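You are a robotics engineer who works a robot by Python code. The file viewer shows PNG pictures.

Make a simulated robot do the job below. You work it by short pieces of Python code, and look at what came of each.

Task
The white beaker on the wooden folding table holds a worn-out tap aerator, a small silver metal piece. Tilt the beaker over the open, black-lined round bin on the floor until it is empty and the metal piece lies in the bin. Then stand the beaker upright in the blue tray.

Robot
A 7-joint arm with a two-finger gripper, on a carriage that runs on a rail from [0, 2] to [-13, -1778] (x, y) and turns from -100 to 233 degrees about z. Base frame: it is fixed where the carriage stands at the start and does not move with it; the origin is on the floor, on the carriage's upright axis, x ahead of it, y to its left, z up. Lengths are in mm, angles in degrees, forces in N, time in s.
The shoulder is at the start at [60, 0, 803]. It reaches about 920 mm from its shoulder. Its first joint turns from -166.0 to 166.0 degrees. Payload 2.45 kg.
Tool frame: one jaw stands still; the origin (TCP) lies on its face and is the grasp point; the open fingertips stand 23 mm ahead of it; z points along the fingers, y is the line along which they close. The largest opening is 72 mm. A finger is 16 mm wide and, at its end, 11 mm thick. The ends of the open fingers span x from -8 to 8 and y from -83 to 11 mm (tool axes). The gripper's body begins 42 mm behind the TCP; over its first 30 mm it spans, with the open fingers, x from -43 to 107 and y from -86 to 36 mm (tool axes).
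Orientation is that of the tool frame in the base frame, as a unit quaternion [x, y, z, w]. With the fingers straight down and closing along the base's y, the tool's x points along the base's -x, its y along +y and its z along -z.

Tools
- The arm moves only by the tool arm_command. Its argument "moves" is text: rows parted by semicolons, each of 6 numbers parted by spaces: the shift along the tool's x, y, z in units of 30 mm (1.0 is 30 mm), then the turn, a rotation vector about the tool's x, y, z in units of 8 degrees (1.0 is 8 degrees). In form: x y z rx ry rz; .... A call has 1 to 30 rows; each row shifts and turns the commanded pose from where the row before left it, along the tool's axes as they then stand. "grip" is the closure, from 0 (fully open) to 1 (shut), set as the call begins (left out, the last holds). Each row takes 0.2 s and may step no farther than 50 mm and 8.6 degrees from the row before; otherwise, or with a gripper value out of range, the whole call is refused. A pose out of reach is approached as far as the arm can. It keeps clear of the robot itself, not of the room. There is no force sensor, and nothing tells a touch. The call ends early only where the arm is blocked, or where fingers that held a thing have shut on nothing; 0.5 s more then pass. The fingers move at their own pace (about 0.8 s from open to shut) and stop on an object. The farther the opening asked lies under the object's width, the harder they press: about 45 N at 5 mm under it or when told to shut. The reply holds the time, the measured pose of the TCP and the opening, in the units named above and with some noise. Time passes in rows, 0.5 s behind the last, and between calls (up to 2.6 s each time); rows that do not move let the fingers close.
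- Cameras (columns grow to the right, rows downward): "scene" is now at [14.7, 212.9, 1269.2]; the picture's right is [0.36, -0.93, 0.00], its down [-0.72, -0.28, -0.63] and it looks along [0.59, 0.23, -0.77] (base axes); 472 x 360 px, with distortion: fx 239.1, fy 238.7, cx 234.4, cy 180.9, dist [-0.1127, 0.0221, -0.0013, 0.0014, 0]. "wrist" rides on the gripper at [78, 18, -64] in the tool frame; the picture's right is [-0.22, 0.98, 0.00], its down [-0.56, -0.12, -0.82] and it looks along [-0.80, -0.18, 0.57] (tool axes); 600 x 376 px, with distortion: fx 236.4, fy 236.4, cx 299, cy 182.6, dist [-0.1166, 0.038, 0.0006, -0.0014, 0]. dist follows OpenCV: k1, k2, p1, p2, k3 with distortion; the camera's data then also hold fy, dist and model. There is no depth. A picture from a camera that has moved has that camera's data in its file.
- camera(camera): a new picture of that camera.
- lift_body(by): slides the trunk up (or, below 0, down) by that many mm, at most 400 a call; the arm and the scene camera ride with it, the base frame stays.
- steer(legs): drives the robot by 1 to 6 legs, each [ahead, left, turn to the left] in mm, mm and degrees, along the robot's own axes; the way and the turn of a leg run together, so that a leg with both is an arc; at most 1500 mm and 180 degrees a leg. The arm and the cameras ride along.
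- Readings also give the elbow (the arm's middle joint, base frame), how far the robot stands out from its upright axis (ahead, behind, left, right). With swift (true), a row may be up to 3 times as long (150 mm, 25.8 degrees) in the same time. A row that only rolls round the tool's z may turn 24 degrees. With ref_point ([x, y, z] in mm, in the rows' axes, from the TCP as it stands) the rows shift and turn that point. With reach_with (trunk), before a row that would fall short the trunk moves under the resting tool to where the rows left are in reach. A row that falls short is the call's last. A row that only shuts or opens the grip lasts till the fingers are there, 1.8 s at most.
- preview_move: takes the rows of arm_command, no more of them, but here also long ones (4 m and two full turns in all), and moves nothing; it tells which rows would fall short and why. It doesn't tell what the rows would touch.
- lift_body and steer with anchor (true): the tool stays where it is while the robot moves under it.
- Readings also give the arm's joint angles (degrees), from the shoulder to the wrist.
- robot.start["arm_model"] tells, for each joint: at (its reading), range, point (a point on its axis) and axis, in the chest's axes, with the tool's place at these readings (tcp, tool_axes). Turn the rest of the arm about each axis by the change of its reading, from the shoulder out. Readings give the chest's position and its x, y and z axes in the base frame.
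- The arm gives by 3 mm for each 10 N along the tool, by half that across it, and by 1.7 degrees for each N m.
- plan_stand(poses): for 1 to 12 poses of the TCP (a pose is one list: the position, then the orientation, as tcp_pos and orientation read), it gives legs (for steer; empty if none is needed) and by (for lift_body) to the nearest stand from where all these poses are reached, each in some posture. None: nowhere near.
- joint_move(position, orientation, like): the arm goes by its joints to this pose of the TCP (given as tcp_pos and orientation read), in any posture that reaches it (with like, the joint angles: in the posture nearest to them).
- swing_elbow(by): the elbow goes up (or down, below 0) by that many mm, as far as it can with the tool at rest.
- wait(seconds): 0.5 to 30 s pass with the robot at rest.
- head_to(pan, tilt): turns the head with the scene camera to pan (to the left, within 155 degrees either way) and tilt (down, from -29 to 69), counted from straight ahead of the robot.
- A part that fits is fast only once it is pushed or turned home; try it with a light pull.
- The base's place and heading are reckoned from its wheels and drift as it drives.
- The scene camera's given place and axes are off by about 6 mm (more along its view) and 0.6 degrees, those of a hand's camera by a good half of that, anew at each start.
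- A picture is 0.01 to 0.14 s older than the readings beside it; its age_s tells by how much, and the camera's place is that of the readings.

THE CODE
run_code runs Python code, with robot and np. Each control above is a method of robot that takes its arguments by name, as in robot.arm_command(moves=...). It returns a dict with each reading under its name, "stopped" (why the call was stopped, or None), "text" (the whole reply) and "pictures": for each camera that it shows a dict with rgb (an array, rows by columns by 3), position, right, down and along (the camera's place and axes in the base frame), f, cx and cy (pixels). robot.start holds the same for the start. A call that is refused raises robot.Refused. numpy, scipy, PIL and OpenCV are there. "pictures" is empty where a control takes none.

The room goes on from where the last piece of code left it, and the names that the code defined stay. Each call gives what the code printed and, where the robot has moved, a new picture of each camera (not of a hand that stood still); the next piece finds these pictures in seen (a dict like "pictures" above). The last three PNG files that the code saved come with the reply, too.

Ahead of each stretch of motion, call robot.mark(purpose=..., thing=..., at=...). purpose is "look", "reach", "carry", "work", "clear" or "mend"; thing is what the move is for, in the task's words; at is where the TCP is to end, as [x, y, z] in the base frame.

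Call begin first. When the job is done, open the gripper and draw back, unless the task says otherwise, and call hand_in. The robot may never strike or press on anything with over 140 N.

Request:
begin()

```text
The code runs in /workdir/runs/start0.
t: 0.0
tcp_pos: [427.1, 26.5, 1204.5]
orientation: [0.0, 1.0, 0.0, 0.002]
width: 72.3
joint angles: [-4.1, 8.9, 0.0, 52.8, -74.2, 163.9, -70.1]
elbow: [162.0, 5.6, 1197.1]
trunk travel left (down, up): [-286.0, 304.0]
robot x, y, heading: [1.5, 3.7, -0.1]
stands out: [487.0, 228.0, 245.0, 1988.0]
chest position: [-0.2, -1.1, 803.1]
chest axes: [[1.0, 0.0, 0.0], [0.0, 1.0, 0.0], [0.0, 0.0, 1.0]]
head pan, tilt: [21.1, 50.7]
at 0 s; pictures: scene, wrist
```

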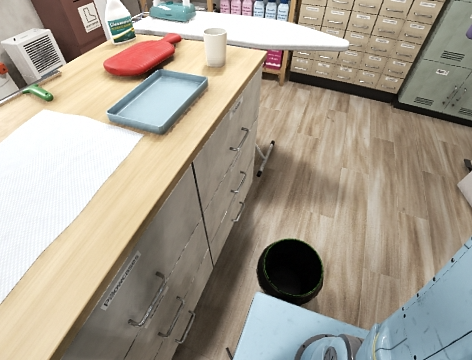

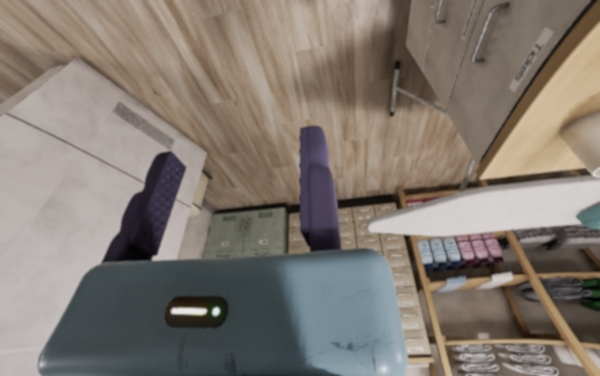

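```python
import pprint
from PIL import Image
s=robot.start
for k,v in s.items():
    if k!='pictures': print(k, v)
for n,p in s['pictures'].items():
    print(n,{k:v for k,v in p.items() if k!='rgb'})
im=Image.fromarray(s['pictures']['scene']['rgb']); im.resize((im.width*3,im.height*3),Image.LANCZOS).save('s0.png')
print([m for m in dir(robot) if not m.startswith('_')])
```

```text
stopped None
text t: 0.0
tcp_pos: [427.1, 26.5, 1204.5]
orientation: [0.0, 1.0, 0.0, 0.002]
width: 72.3
joint angles: [-4.1, 8.9, 0.0, 52.8, -74.2, 163.9, -70.1]
elbow: [162.0, 5.6, 1197.1]
trunk travel left (down, up): [-286.0, 304.0]
robot x, y, heading: [1.5, 3.7, -0.1]
stands out: [487.0, 228.0, 245.0, 1988.0]
chest position: [-0.2, -1.1, 803.1]
chest axes: [[1.0, 0.0, 0.0], [0.0, 1.0, 0.0], [0.0, 0.0, 1.0]]
head pan, tilt: [21.1, 50.7]
t 0.0
tcp_pos [427.1, 26.5, 1204.5]
orientation [0.0, 1.0, 0.0, 0.002]
width 72.3
joint angles [-4.1, 8.9, 0.0, 52.8, -74.2, 163.9, -70.1]
elbow [162.0, 5.6, 1197.1]
trunk travel left (down, up) [-286.0, 304.0]
robot x, y, heading [1.5, 3.7, -0.1]
stands out [487.0, 228.0, 245.0, 1988.0]
chest position [-0.2, -1.1, 803.1]
chest axes [[1.0, 0.0, 0.0], [0.0, 1.0, 0.0], [0.0, 0.0, 1.0]]
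head pan, tilt [21.1, 50.7]
arm_model {'at': [-4.11, 8.91, 0.0, 52.82, -74.18, 163.86, -70.06], 'range': [[-164.0, 164.0], [-84.0, 118.0], [-147.0, 147.0], [2.0, 147.0], [-164.0, 164.0], [-164.0, 164.0], [-172.0, 172.0]], 'point': [[60.0, 0.0, -168.4], [60.0, 0.0, 0.0], [78.8, 1.4, 120.3], [160.4, 7.2, 395.1], [233.5, 12.5, 477.9], [427.1, 26.4, 582.3], [427.3, 26.4, 512.3]], 'axis': [[0.0, 0.0, -1.0], [-0.0717, 0.9974, 0.0], [0.1545, 0.0111, 0.9879], [-0.0718, 0.9974, 0.0], [0.8784, 0.0632, 0.4737], [0.816, 0.2954, -0.4968], [0.004, 0.0002, -1.0]], 'slides': [False, False, False, False, False, False, False], 'tcp': [427.8, 26.5, 400.7], 'tool_axes': [[-1.0, 0.0, -0.004], [0.0, 1.0, 0.0002], [0.004, 0.0002, -1.0]]}
scene {'position': array([  14.7,  212.9, 1269.2]), 'right': array([ 0.3593, -0.9332,  0.    ]), 'down': array([-0.7217, -0.2778, -0.634 ]), 'along': array([ 0.5917,  0.2278, -0.7733]), 'f': 239.1, 'cx': 234.4, 'cy': 180.9, 'fy': 238.7, 'dist': array([-0.1127,  0.0221, -0.0013,  0.0014,  0.    ]), 'model': 'radial', 'age_s': 0.042}
wrist {'position': array([ 348.9,   43.9, 1265.9]), 'right': array([2.168e-01, 9.762e-01, 5.000e-04]), 'down': array([ 0.557 , -0.1242,  0.8212]), 'along': array([ 0.8017, -0.1778, -0.5707]), 'f': 236.4, 'cx': 299.0, 'cy': 182.6, 'fy': 236.4, 'dist': array([-0.1166,  0.038 ,  0.0006, -0.0014,  0.    ]), 'model': 'radial', 'age_s': 0.05}
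['Refused', 'start']
at 0 s; pictures: s0.png
```

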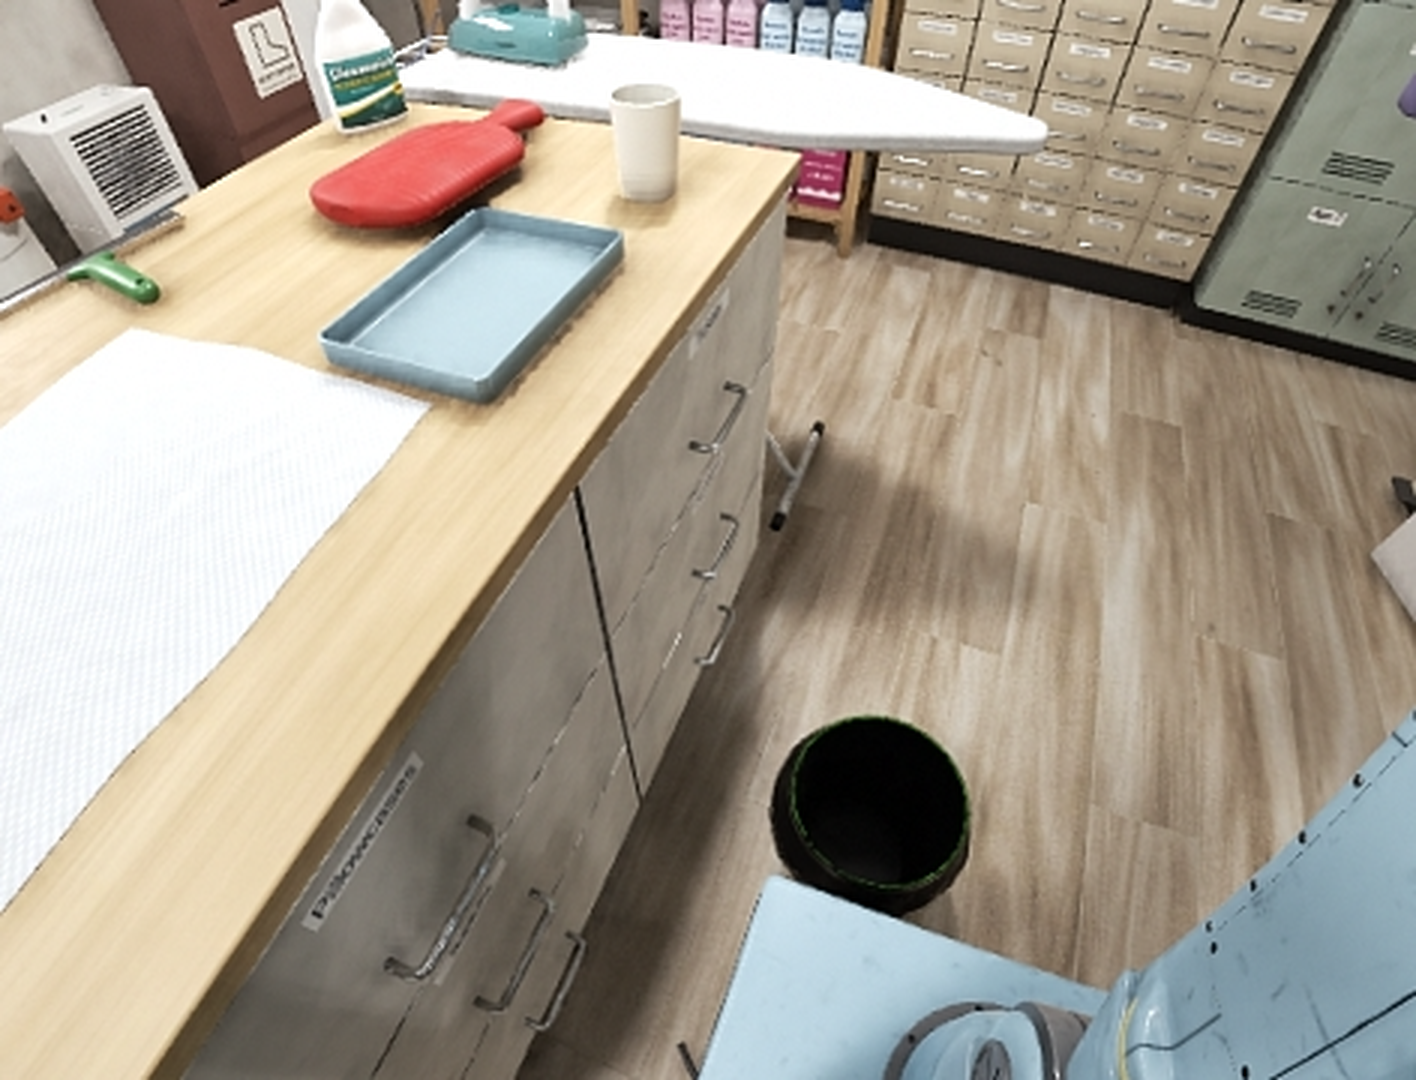

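```python
import cv2
from scipy.spatial.transform import Rotation as R
def K(p): return np.array([[p['f'],0,p['cx']],[0,p.get('fy',p['f']),p['cy']],[0,0,1.]])
def Rc(p): return np.array([p['right'],p['down'],p['along']]).T
def ray(p,u,v):
    n=cv2.undistortPointsIter(np.array([[[u,v]]],float),K(p),np.array(p['dist'],float),None,None,(3,100,1e-9))[0,0]
    d=Rc(p)@np.array([n[0],n[1],1.]); return np.array(p['position'],float), d/np.linalg.norm(d)
def onz(p,u,v,z):
    o,d=ray(p,u,v); return o+d*(z-o[2])/d[2]
def proj(p,P):
    P=np.atleast_2d(np.array(P,float)); c=(P-p['position'])@Rc(p)
    return cv2.projectPoints(c,np.zeros(3),np.zeros(3),K(p),np.array(p['dist'],float))[0][:,0]
def tri(*rs):
    A=np.zeros((3,3));b=np.zeros(3)
    for o,d in rs:
        M=np.eye(3)-np.outer(d,d);A+=M;b+=M@o
    P=np.linalg.solve(A,b); return P,[float(np.linalg.norm(np.cross(P-o,d))) for o,d in rs]
def crop(p,box,sc,name,pts=None):
    rgb=p['rgb'] if isinstance(p,dict) else p
    im=Image.fromarray(np.clip(rgb,0,255).astype(np.uint8)).crop(box); im=im.resize((im.width*sc,im.height*sc),Image.BICUBIC)
    a=np.array(im)
    if pts is not None:
        for u,v in pts: cv2.circle(a,(int(round((u+.5-box[0])*sc)),int(round((v+.5-box[1])*sc))),1,(255,0,0),-1)
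    Image.fromarray(a).save(name)
def avg(cam,n=6):
    ps=[robot.camera(camera=cam)['pictures'][cam] for i in range(n)]
    p=dict(ps[0]); p['rgb']=np.mean([q['rgb'].astype(float) for q in ps],0)
    for k in ['position','right','down','along']: p[k]=np.mean([q[k] for q in ps],0)
    return p
S0=avg('scene');W0=avg('wrist')
print(S0['position'],W0['position'])
crop(S0,(180,10,290,90),10,'a.png')
crop(W0,(380,0,600,220),5,'b.png')
crop(S0,(235,220,345,320),10,'c.png')
```

```text
[  14.7  212.9 1269.2] [ 348.9   43.9 1265.9]
at 0 s; pictures: a.png, b.png, c.png
```

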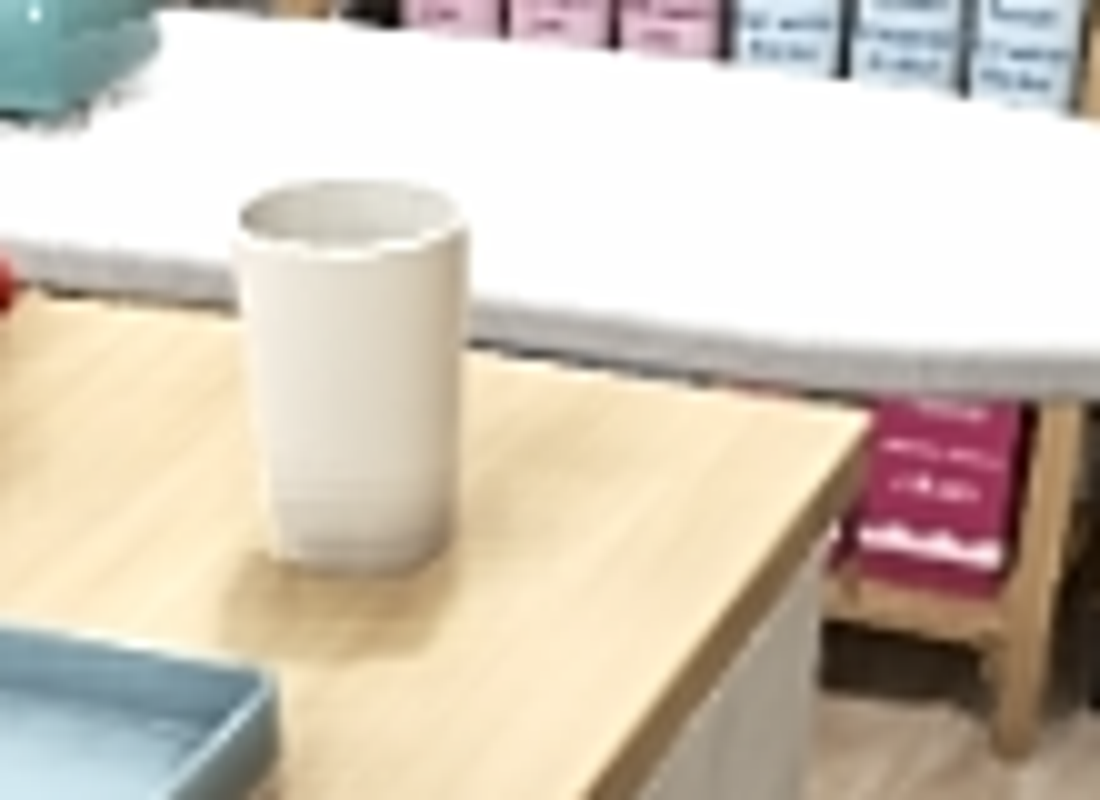

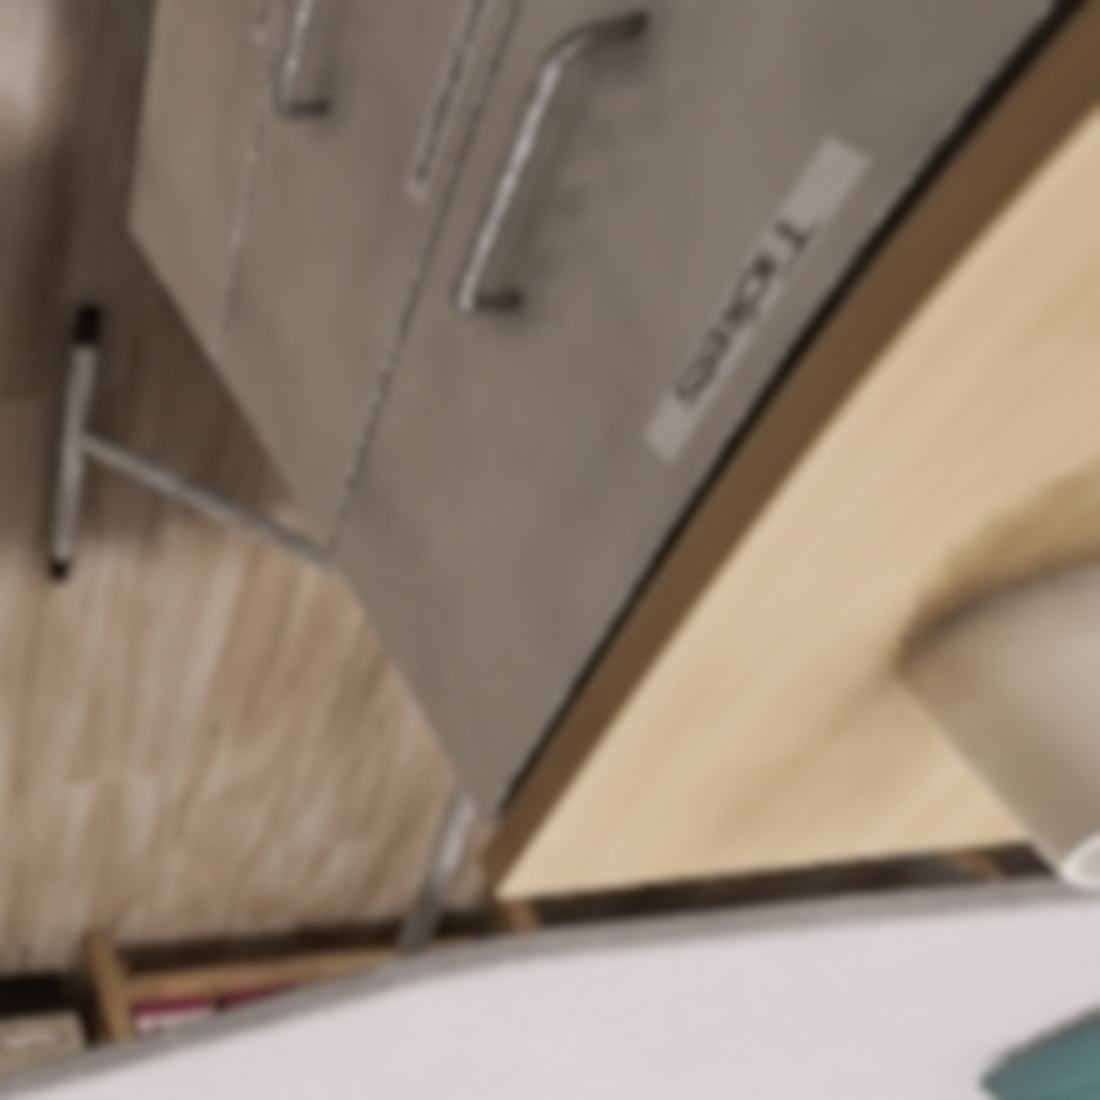

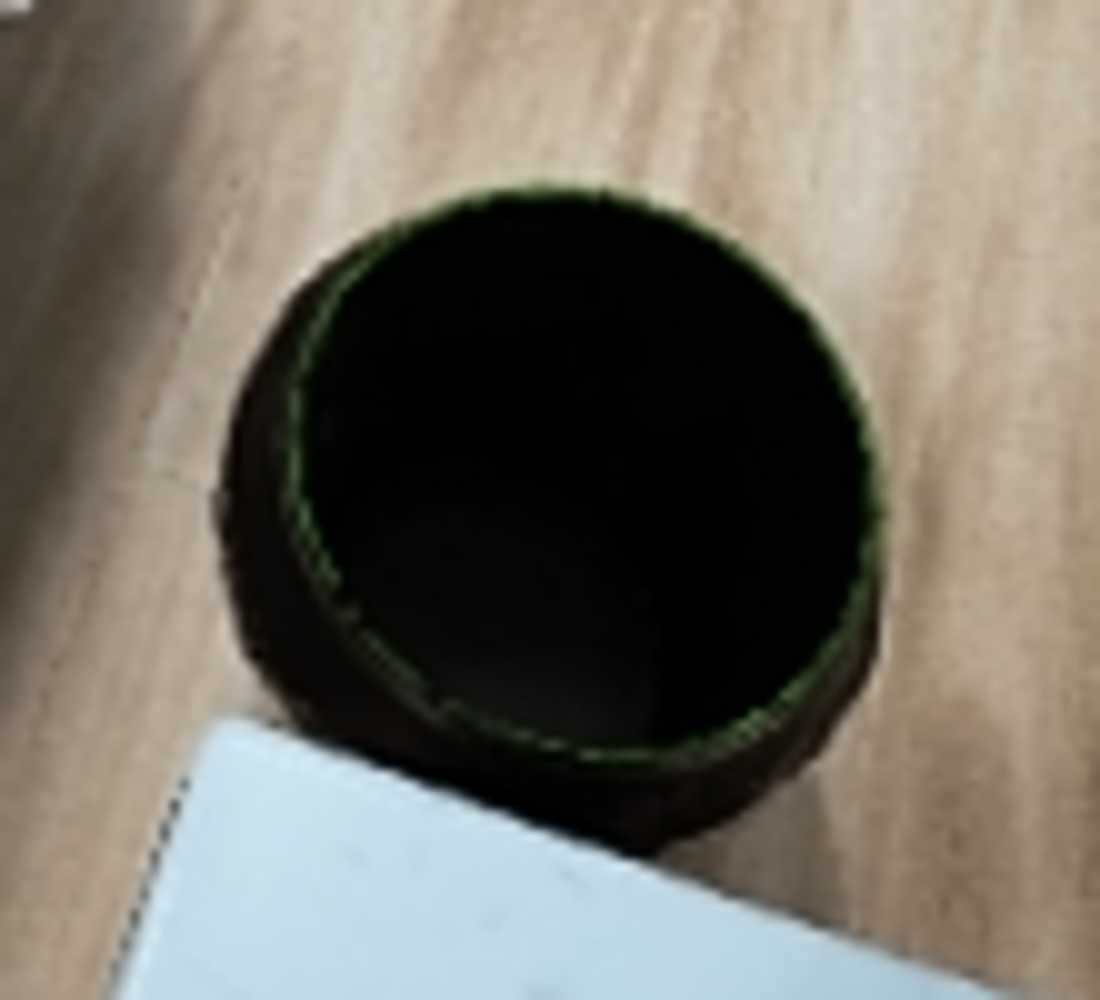

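```python
def cp(box,sc,x,y): return (box[0]+x/sc-.5, box[1]+y/sc-.5)
a=lambda x,y:cp((180,10),10,x,y); b=lambda x,y:cp((380,0),5,x,y); c=lambda x,y:cp((235,220),10,x,y); f3=lambda x,y:cp((0,0),3,x,y)
print('corner',tri(ray(S0,*a(868,412)),ray(W0,*b(497,893))))
print('foot',tri(ray(S0,*f3(777,527)),ray(W0,*b(88,310))))
print('foot2',tri(ray(S0,*f3(820,424)),ray(W0,*b(58,575))))
print('handle',tri(ray(S0,*f3(727,385)),ray(W0,*b(518,298))))
print('handle2',tri(ray(S0,*f3(692,445)),ray(W0,*b(643,22))))
for zt in (880,900,920):
    print(zt)
    print(' beaker base front',onz(S0,*a(360,576),zt),'L',onz(S0,*a(272,545),zt),'R',onz(S0,*a(452,540),zt))
    print(' tray',[onz(S0,*f3(*q),zt+25).round() for q in [(320,337),(477,208),(623,230),(484,383)]])
    print(' edge',[onz(S0,*f3(*q),zt).round() for q in [(800,155),(570,470),(150,1075)]])
for zb in (200,250,300,350):
    P=np.array([onz(S0,*c(*q),zb)[:2] for q in [(550,190),(400,235),(305,370),(295,500),(350,615),(450,710),(620,757),(770,715),(875,530),(840,370),(720,235)]])
    A=np.c_[2*P,np.ones(len(P))];x=np.linalg.lstsq(A,(P**2).sum(1),rcond=None)[0];r=np.sqrt(x[2]+x[0]**2+x[1]**2)
    print(zb,x[:2],r,np.std(np.linalg.norm(P-x[:2],axis=1)))
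g=255*(S0['rgb']/255)**0.4
crop(g,(235,220,345,320),10,'c.png')
```

```text
corner (array([979.05720197, 447.74063262, 884.85975197]), [1.934561748693506, 1.9345617486933326])
foot (array([1106.26775568,  447.52963209,  -16.76934904]), [3.913884382256469, 3.913884382256413])
foot2 (array([1492.06465145,  444.90801118,  -13.2895028 ]), [7.53603943161355, 7.536039431613667])
handle (array([728.43004307, 455.63495881, 677.71573783]), [1.5240170698009348, 1.5240170698010345])
handle2 (array([606.60138228, 457.03064975, 677.09204742]), [0.33126631787576144, 0.3312663178757556])
880
 beaker base front [783.35043602 582.10586108 880.        ] L [796.12304135 623.46099136 880.        ] R [822.55612183 562.56794889 880.        ]
 tray [array([395., 735., 905.]), array([661., 738., 905.]), array([665., 557., 905.]), array([388., 551., 905.])]
 edge [array([991., 452., 880.]), array([344., 451., 880.]), array([-86., 456., 880.])]
900
 beaker base front [743.85144136 563.13330912 900.        ] L [755.96769493 602.36330424 900.        ] R [781.0424465  544.59940065 900.        ]
 tray [array([374., 707., 925.]), array([625., 710., 925.]), array([630., 538., 925.]), array([368., 533., 925.])]
 edge [array([941., 440., 900.]), array([327., 439., 900.]), array([-81., 443., 900.])]
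920
 beaker base front [704.3524467  544.16075716 920.        ] L [715.81234851 581.26561712 920.        ] R [739.52877118 526.6308524  920.        ]
 tray [array([353., 678., 945.]), array([590., 681., 945.]), array([594., 519., 945.]), array([347., 514., 945.])]
 edge [array([891., 427., 920.]), array([310., 427., 920.]), array([-76., 431., 920.])]
200 [464.27514174 100.19136667] 133.5903773446567 1.0214070321195436
250 [443.25123874 105.46206594] 127.34316553466924 0.9736420193941792
300 [422.22733574 110.73276522] 121.09595372468031 0.925877006668772
350 [401.20343274 116.0034645 ] 114.84874191469096 0.878111993943356
at 0 s; pictures: c.png
```

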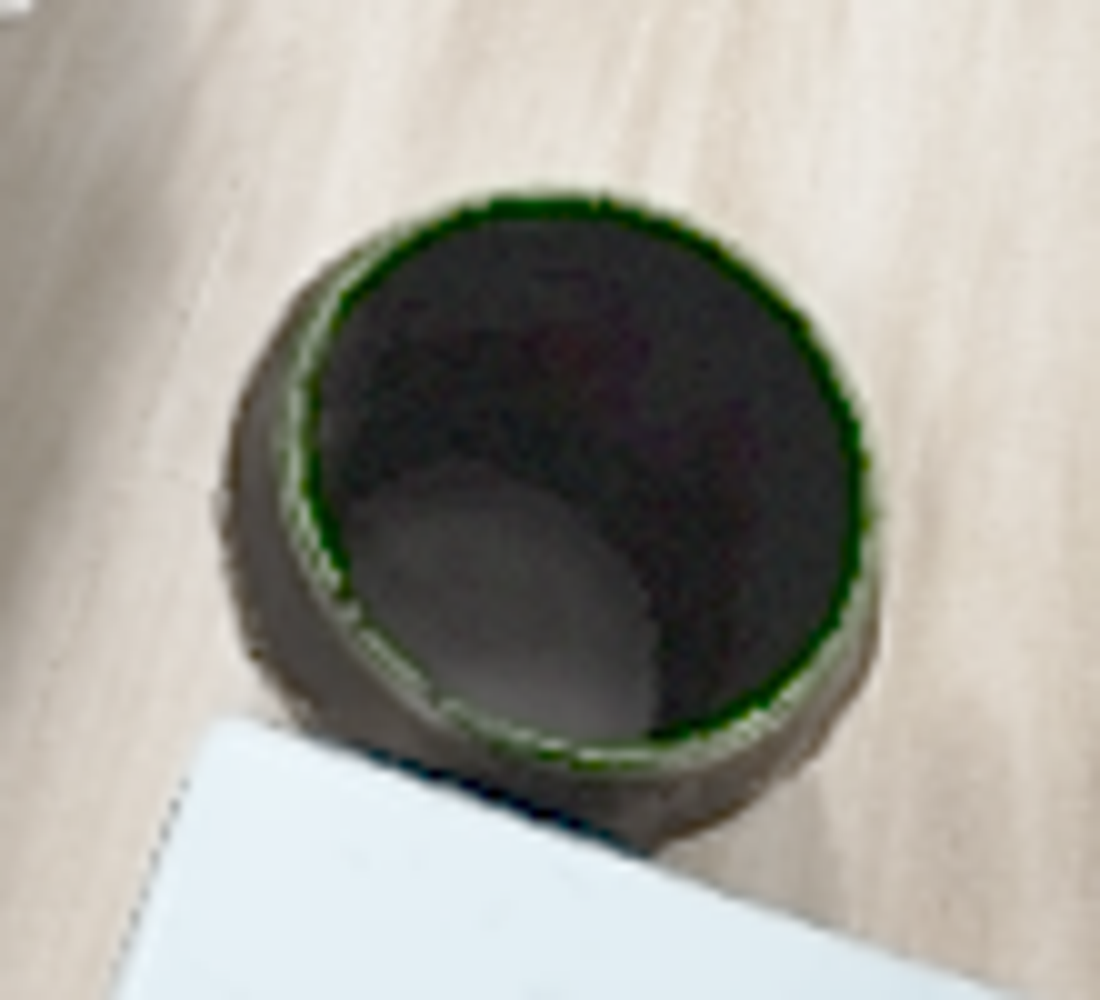

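```python
def circ(P):
    P=np.array(P)[:,:2];A=np.c_[2*P,np.ones(len(P))];x=np.linalg.lstsq(A,(P**2).sum(1),rcond=None)[0];r=np.sqrt(x[2]+x[0]**2+x[1]**2)
    return x[:2].round(1),round(r,1),round(np.std(np.linalg.norm(P-x[:2],axis=1)),2)
print(circ([onz(S0,*c(*q),5) for q in [(345,510),(375,485),(420,468),(480,465),(550,490),(610,545),(650,620),(657,690),(650,730)]]))
for zt in (880,890,900):
    print(zt,'base',circ([onz(S0,*a(*q),zt) for q in [(274,545),(300,567),(360,577),(420,567),(450,540)]]))
for z in (980,990,1000,1010):
    print(z,'rim',circ([onz(S0,*a(*q),z) for q in [(233,222),(270,192),(350,178),(430,188),(469,218),(430,248),(350,260),(270,249)]]))
crop(S0,(90,55,220,145),9,'a.png')
```

```text
(array([427.3, 110.9]), np.float64(95.5), np.float64(1.05))
880 base (array([812.7, 594.1]), np.float64(32.6), np.float64(0.38))
890 base (array([792.2, 584.3]), np.float64(31.8), np.float64(0.37))
900 base (array([771.7, 574.5]), np.float64(31.0), np.float64(0.36))
980 rim (array([849. , 609.3]), np.float64(42.6), np.float64(1.18))
990 rim (array([820.1, 595.6]), np.float64(41.1), np.float64(1.14))
1000 rim (array([791.3, 581.9]), np.float64(39.6), np.float64(1.1))
1010 rim (array([762.4, 568.2]), np.float64(38.2), np.float64(1.05))
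at 0 s; pictures: a.png
```

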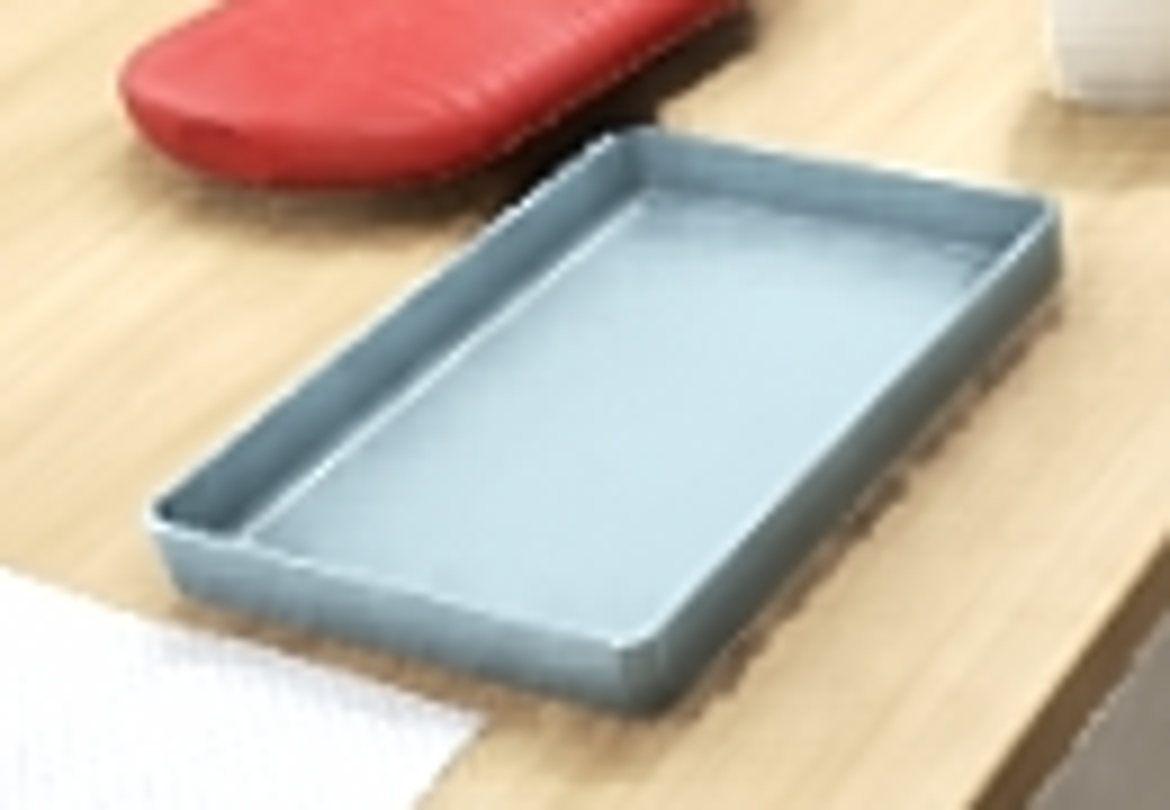

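```python
np.set_printoptions(suppress=True,precision=2,linewidth=150)
AM=robot.start['arm_model']
def fk(q,chest=(0,0,803.1),head=0,allp=False):
    Rm=np.eye(3);t=np.zeros(3);pts=[]
    for i in range(7):
        p=np.array(AM['point'][i]);ax=np.array(AM['axis'][i]);ax/=np.linalg.norm(ax)
        pts.append(Rm@p+t)
        Ri=R.from_rotvec(ax*np.radians(q[i]-AM['at'][i])).as_matrix()
        t=Rm@(p-Ri@p)+t;Rm=Rm@Ri
    H=R.from_euler('z',head,degrees=True).as_matrix()
    P=H@(Rm@np.array(AM['tcp'])+t)+chest; O=H@Rm@np.array(AM['tool_axes']).T
    if allp: return P,O,[H@p+chest for p in pts]
    return P,O
def side(yaw,pitch,roll=0):
    y,p=np.radians([yaw,pitch])
    z=np.array([np.cos(y)*np.cos(p),np.sin(y)*np.cos(p),-np.sin(p)]);yy=np.array([np.sin(y),-np.cos(y),0]);x=np.cross(yy,z)
    return np.c_[x,yy,z]@R.from_euler('z',roll,degrees=True).as_matrix()
Q=lambda O:[float(x) for x in R.from_matrix(O).as_quat()]
for C in [(772,574,940),(792,584,930),(812,594,920)]:
  for pitch in (0,15):
    O=side(36,pitch);P=np.array(C)+O@[0,34,-10]
    r=robot.plan_stand(poses=[[float(x) for x in P]+Q(O)])
    print(C,pitch,r['text'] if r else r)
for z in (100,200,300,400,500): print(onz(S0,257,291.5,z))
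```

```text
(772, 574, 940) 0 legs: None
by: None
(772, 574, 940) 15 legs: None
by: None
(792, 584, 930) 0 legs: None
by: None
(792, 584, 930) 15 legs: None
by: None
(812, 594, 920) 0 legs: None
by: None
(812, 594, 920) 15 legs: None
by: None
[322.21 218.59 100.  ]
[295.91 218.11 200.  ]
[269.61 217.62 300.  ]
[243.31 217.13 400.  ]
[217.01 216.65 500.  ]
at 0 s; pictures: scene, wrist
```

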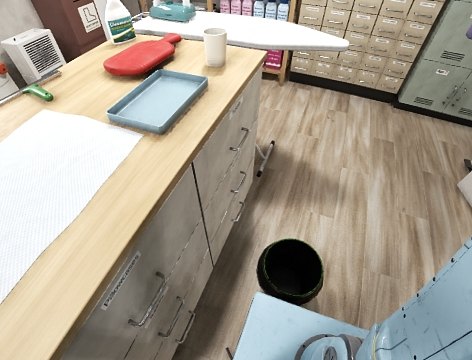

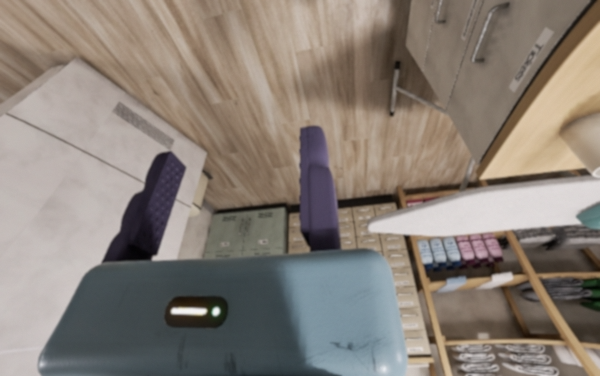

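```python
for pitch in (0,20,45,90):
  for d in (960,940,920,900,880,850,820,790,760):
    O=side(36,pitch);P=np.array([d*np.cos(np.radians(36)),d*np.sin(np.radians(36)),950])
    r=robot.plan_stand(poses=[[float(x) for x in P]+Q(O)])
    if r['legs'] is not None:
        print(pitch,d,r['legs'],r['by']);break
  else: print(pitch,'none')
```

```text
0 920 [] 100.0
20 920 [[0.0, 0.0, 15.0]] 200.0
45 880 [[0.0, 0.0, 15.0]] 300.0
90 none
at 0 s; pictures: scene, wrist
```

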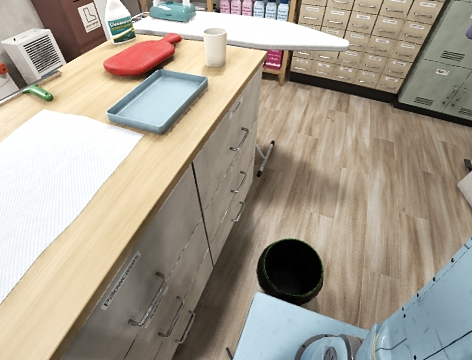

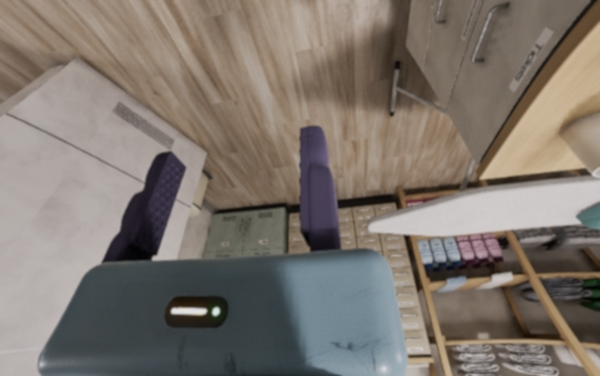

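```python
robot.mark(purpose='reach',thing='white beaker',at=[427,26,1204])
r=robot.lift_body(by=200,anchor=True);print(r['text'])
S1=avg('scene');W1=avg('wrist')
print({k:v for k,v in S1.items() if k!='rgb'})
crop(S1,(0,0,472,360),3,'a.png')
```

```text
t: 3.5
tcp_pos: [428.1, 27.0, 1203.2]
orientation: [0.0, 1.0, 0.0, 0.002]
width: 72.3
joint angles: [-3.0, 0.6, 1.1, 100.1, -28.5, 94.7, -24.4]
elbow: [102.8, 1.6, 1406.6]
trunk travel left (down, up): [-486.0, 104.0]
robot x, y, heading: [1.5, 3.7, -0.1]
stands out: [486.0, 228.0, 245.0, 1988.0]
chest position: [0.7, -0.4, 1001.9]
chest axes: [[1.0, 0.0, 0.0], [0.0, 1.0, 0.0], [0.0, 0.0, 1.0]]
head pan, tilt: [21.1, 50.7]
{'position': array([  14.8,  213. , 1467.8]), 'right': array([ 0.36, -0.93,  0.  ]), 'down': array([-0.72, -0.28, -0.63]), 'along': array([ 0.59,  0.23, -0.77]), 'f': 239.1, 'cx': 234.4, 'cy': 180.9, 'fy': 238.7, 'dist': array([-0.11,  0.02, -0.  ,  0.  ,  0.  ]), 'model': 'radial', 'age_s': 0.041}
at 3 s; pictures: scene, wrist, a.png
```

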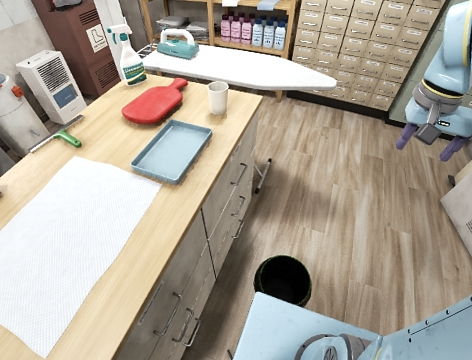

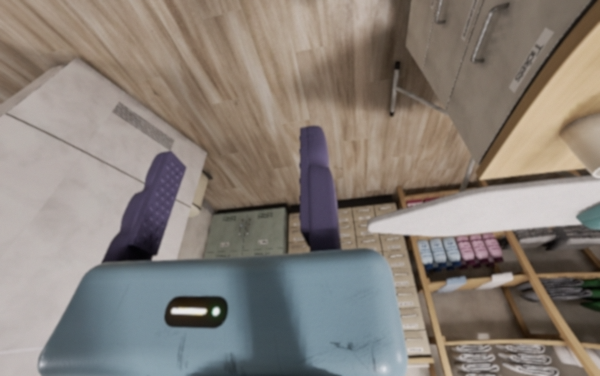

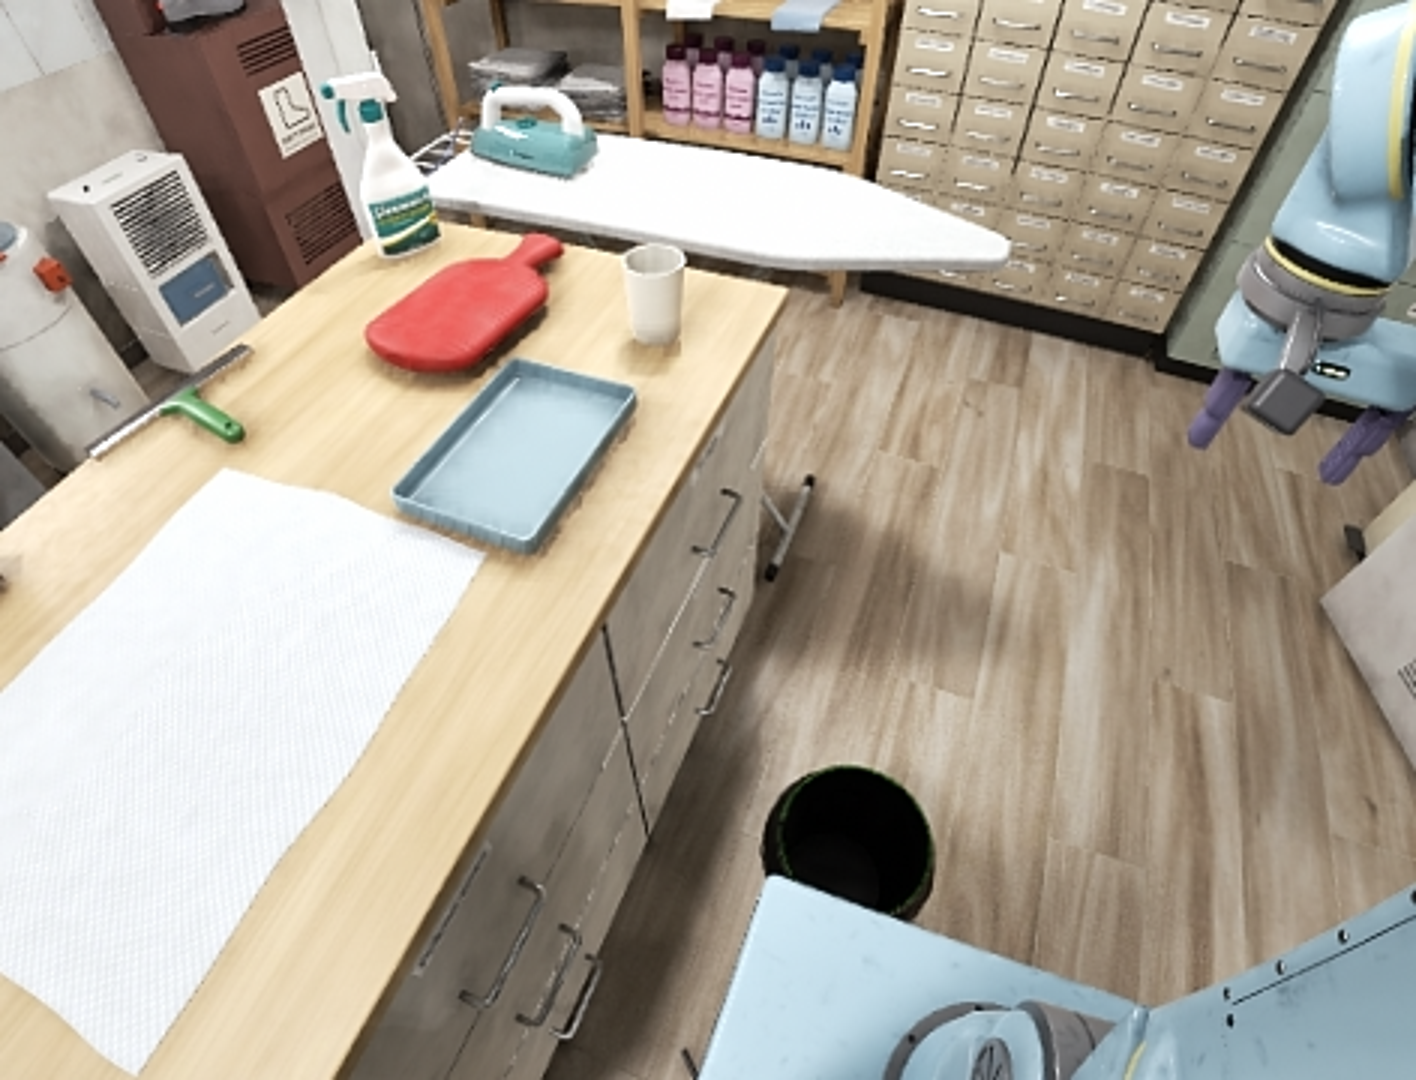

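```python
def ortho(p,z,xr,yr,res=1.0):
    xs=np.arange(xr[1],xr[0],-res);ys=np.arange(yr[1],yr[0],-res)
    X,Y=np.meshgrid(xs,ys,indexing='ij');P=np.c_[X.ravel(),Y.ravel(),np.full(X.size,z)]
    uv=fproj(p,P).reshape(X.shape+(2,)).astype(np.float32)
    return cv2.remap(p['rgb'].astype(np.float32),uv[...,0],uv[...,1],cv2.INTER_CUBIC)
def fproj(p,P):
    c=(np.atleast_2d(P)-p['position'])@Rc(p);x=c[:,0]/c[:,2];y=c[:,1]/c[:,2];r2=x*x+y*y;k1,k2,p1,p2,k3=p['dist']
    f=1+k1*r2+k2*r2*r2;xd=x*f+2*p1*x*y+p2*(r2+2*x*x);yd=y*f+p1*(r2+2*y*y)+2*p2*x*y
    return np.c_[p['f']*xd+p['cx'],p['fy']*yd+p['cy']]
def ncc(A,B):
    A=A-A.mean((0,1));B=B-B.mean((0,1));return (A*B).sum()/np.sqrt((A*A).sum()*(B*B).sum())
for name,px in [('towel corner L',f3(225,470)),('towel corner R',f3(470,575)),('towel edge',f3(350,770)),('edge',f3(700,450)),('corner',f3(775,295)),('shadow',f3(640,355))]:
    best=[]
    for z in np.arange(860,950,1.):
        C=onz(S1,*px,z);w=25
        best.append((ncc(ortho(S0,z,(C[0]-w,C[0]+w-.1),(C[1]-w,C[1]+w-.1)),ortho(S1,z,(C[0]-w,C[0]+w-.1),(C[1]-w,C[1]+w-.1))),z,C))
    print(name,max(best,key=lambda t:t[0]))
crop(S1,(185,65,275,135),12,'a.png')
```

```text
towel corner L (np.float32(0.9890847), np.float64(894.0), array([353.73, 961.02, 894.  ]))
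towel corner R (np.float32(0.9780451), np.float64(895.0), array([330.09, 588.62, 895.  ]))
towel edge (np.float32(0.98261416), np.float64(893.0), array([113.33, 574.8 , 893.  ]))
edge (np.float32(0.9459625), np.float64(889.0), array([589.09, 440.02, 889.  ]))
corner (np.float32(0.9624195), np.float64(893.0), array([936.76, 456.84, 893.  ]))
shadow (np.float32(0.9393662), np.float64(897.0), array([724.17, 578.24, 897.  ]))
at 3 s; pictures: a.png
```

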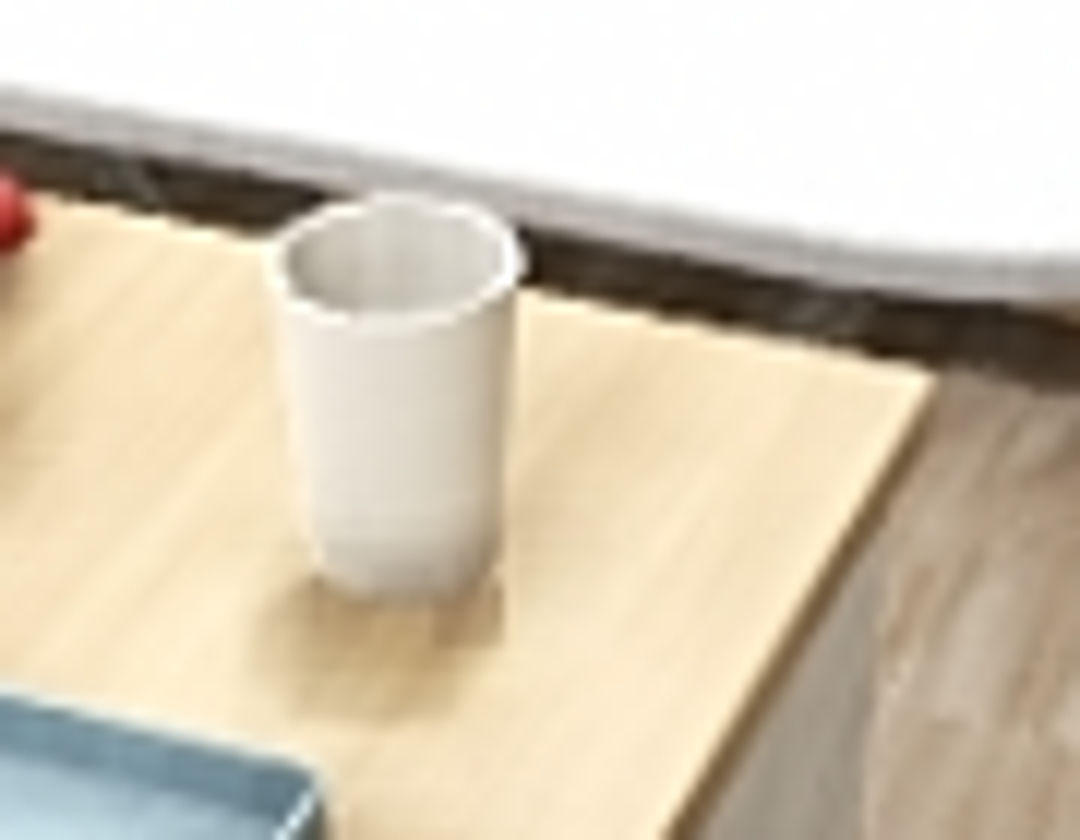

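```python
from scipy.optimize import least_squares
a1=lambda x,y:cp((185,65),12,x,y)
rim1=[(268,265),(310,212),(400,192),(480,212),(523,260),(480,312),(390,333),(310,320)]
rim0=[(233,222),(270,192),(350,178),(430,188),(469,218),(430,248),(350,260),(270,249)]
for z in (995,1000,1005,1010):
    print(z,circ([onz(S0,*a(*q),z) for q in rim0]),circ([onz(S1,*a1(*q),z) for q in rim1]))
print('base',circ([onz(S1,*a1(*q),893) for q in [(312,555),(340,590),(400,606),(465,592),(498,555)]]))
lo,hi=np.array(AM['range']).T
def ik(P,O,q0,chest,head,w=0.02):
    def f(q):
        p,o=fk(q,chest,head);return np.r_[p-P,np.degrees(R.from_matrix(o@O.T).as_rotvec())*3,(q-q0)*w]
    s=least_squares(f,np.clip(q0,lo+.01,hi-.01),bounds=(lo,hi));return s.x,np.linalg.norm(s.fun[:6])
for q in ([0,76,0,12,0,0,0],[0,76,0,12,0,30,0],[0,76,0,12,90,0,90]):
    p,o=fk(q,(0,0,1002));print(p,o.T.round(2).tolist())
crop(S1,(380,0,472,180),6,'a.png',proj(S1,[np.array([428.1,27,1203.2])+R.from_quat([0,1,0,.002]).apply(v) for v in [(8,0,23),(-8,0,23),(8,11,23),(-8,11,23),(8,-72,23),(8,-83,23),(-8,-72,23),(78,18,-64),(0,0,-182)]]))
```

```text
995 (array([805.7, 588.7]), np.float64(40.4), np.float64(1.12)) (array([797.3, 585.9]), np.float64(43.6), np.float64(1.72))
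1000 (array([791.3, 581.9]), np.float64(39.6), np.float64(1.1)) (array([789., 582.]), np.float64(43.1), np.float64(1.7))
1005 (array([776.9, 575. ]), np.float64(38.9), np.float64(1.08)) (array([780.7, 578. ]), np.float64(42.6), np.float64(1.68))
1010 (array([762.4, 568.2]), np.float64(38.2), np.float64(1.05)) (array([772.4, 574.1]), np.float64(42.2), np.float64(1.66))
base (array([784.5, 580.9]), np.float64(32.2), np.float64(0.4))
[ 967.24    0.04 1118.97] [[0.03, 0.0, -1.0], [-0.0, 1.0, 0.0], [1.0, 0.0, 0.03]]
[ 951.77   10.58 1039.75] [[-0.4, 0.25, -0.88], [0.05, 0.97, 0.25], [0.91, 0.06, -0.4]]
[ 967.24    0.02 1118.82] [[-0.03, -0.0, 1.0], [0.0, -1.0, -0.0], [1.0, 0.0, 0.03]]
at 3 s; pictures: a.png
```

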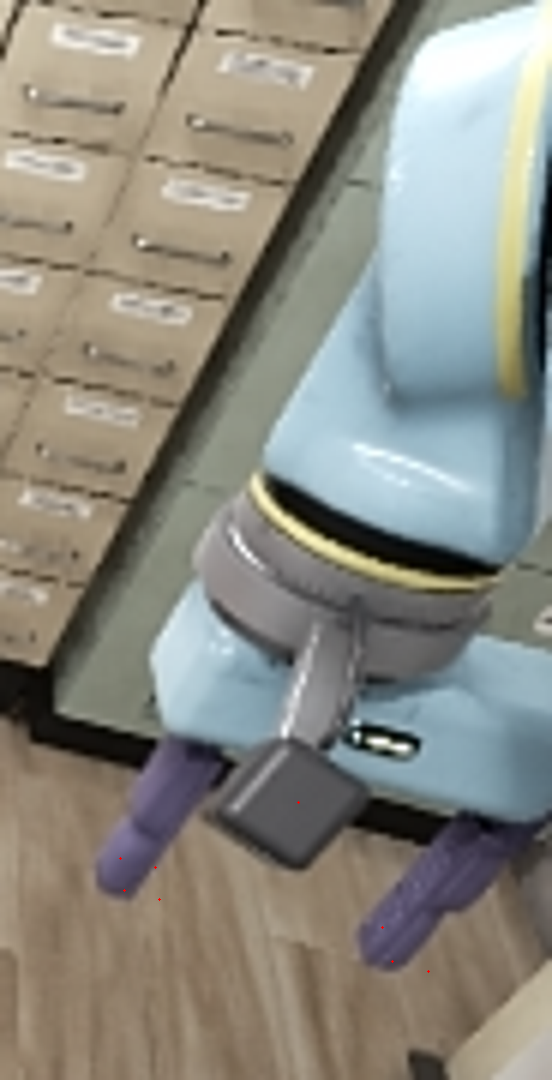

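```python
robot.mark(purpose='reach',thing='white beaker',at=[344,256,1203])
r=robot.steer(legs=[[0,0,33]]);print(r['text'])
last=r
S2=avg('scene');W2=avg('wrist')
crop(S2,(0,0,472,360),3,'a.png');crop(W2,(0,0,600,376),2,'b.png')
```

```text
t: 5.3
tcp_pos: [344.3, 255.4, 1203.8]
orientation: [-0.284, 0.959, 0.0, 0.002]
width: 72.3
joint angles: [-3.0, 0.6, 1.2, 99.9, -28.7, 94.9, -24.4]
elbow: [83.5, 58.2, 1405.5]
trunk travel left (down, up): [-485.0, 105.0]
robot x, y, heading: [-2.4, -0.7, 32.8]
stands out: [486.0, 1195.0, 245.0, 1726.0]
chest position: [0.6, -0.3, 1001.8]
chest axes: [[0.8389, 0.5442, 0.0001], [-0.5442, 0.8389, -0.0001], [-0.0001, 0.0001, 1.0]]
head pan, tilt: [21.1, 50.7]
at 5 s; pictures: scene, wrist, a.png, b.png
```

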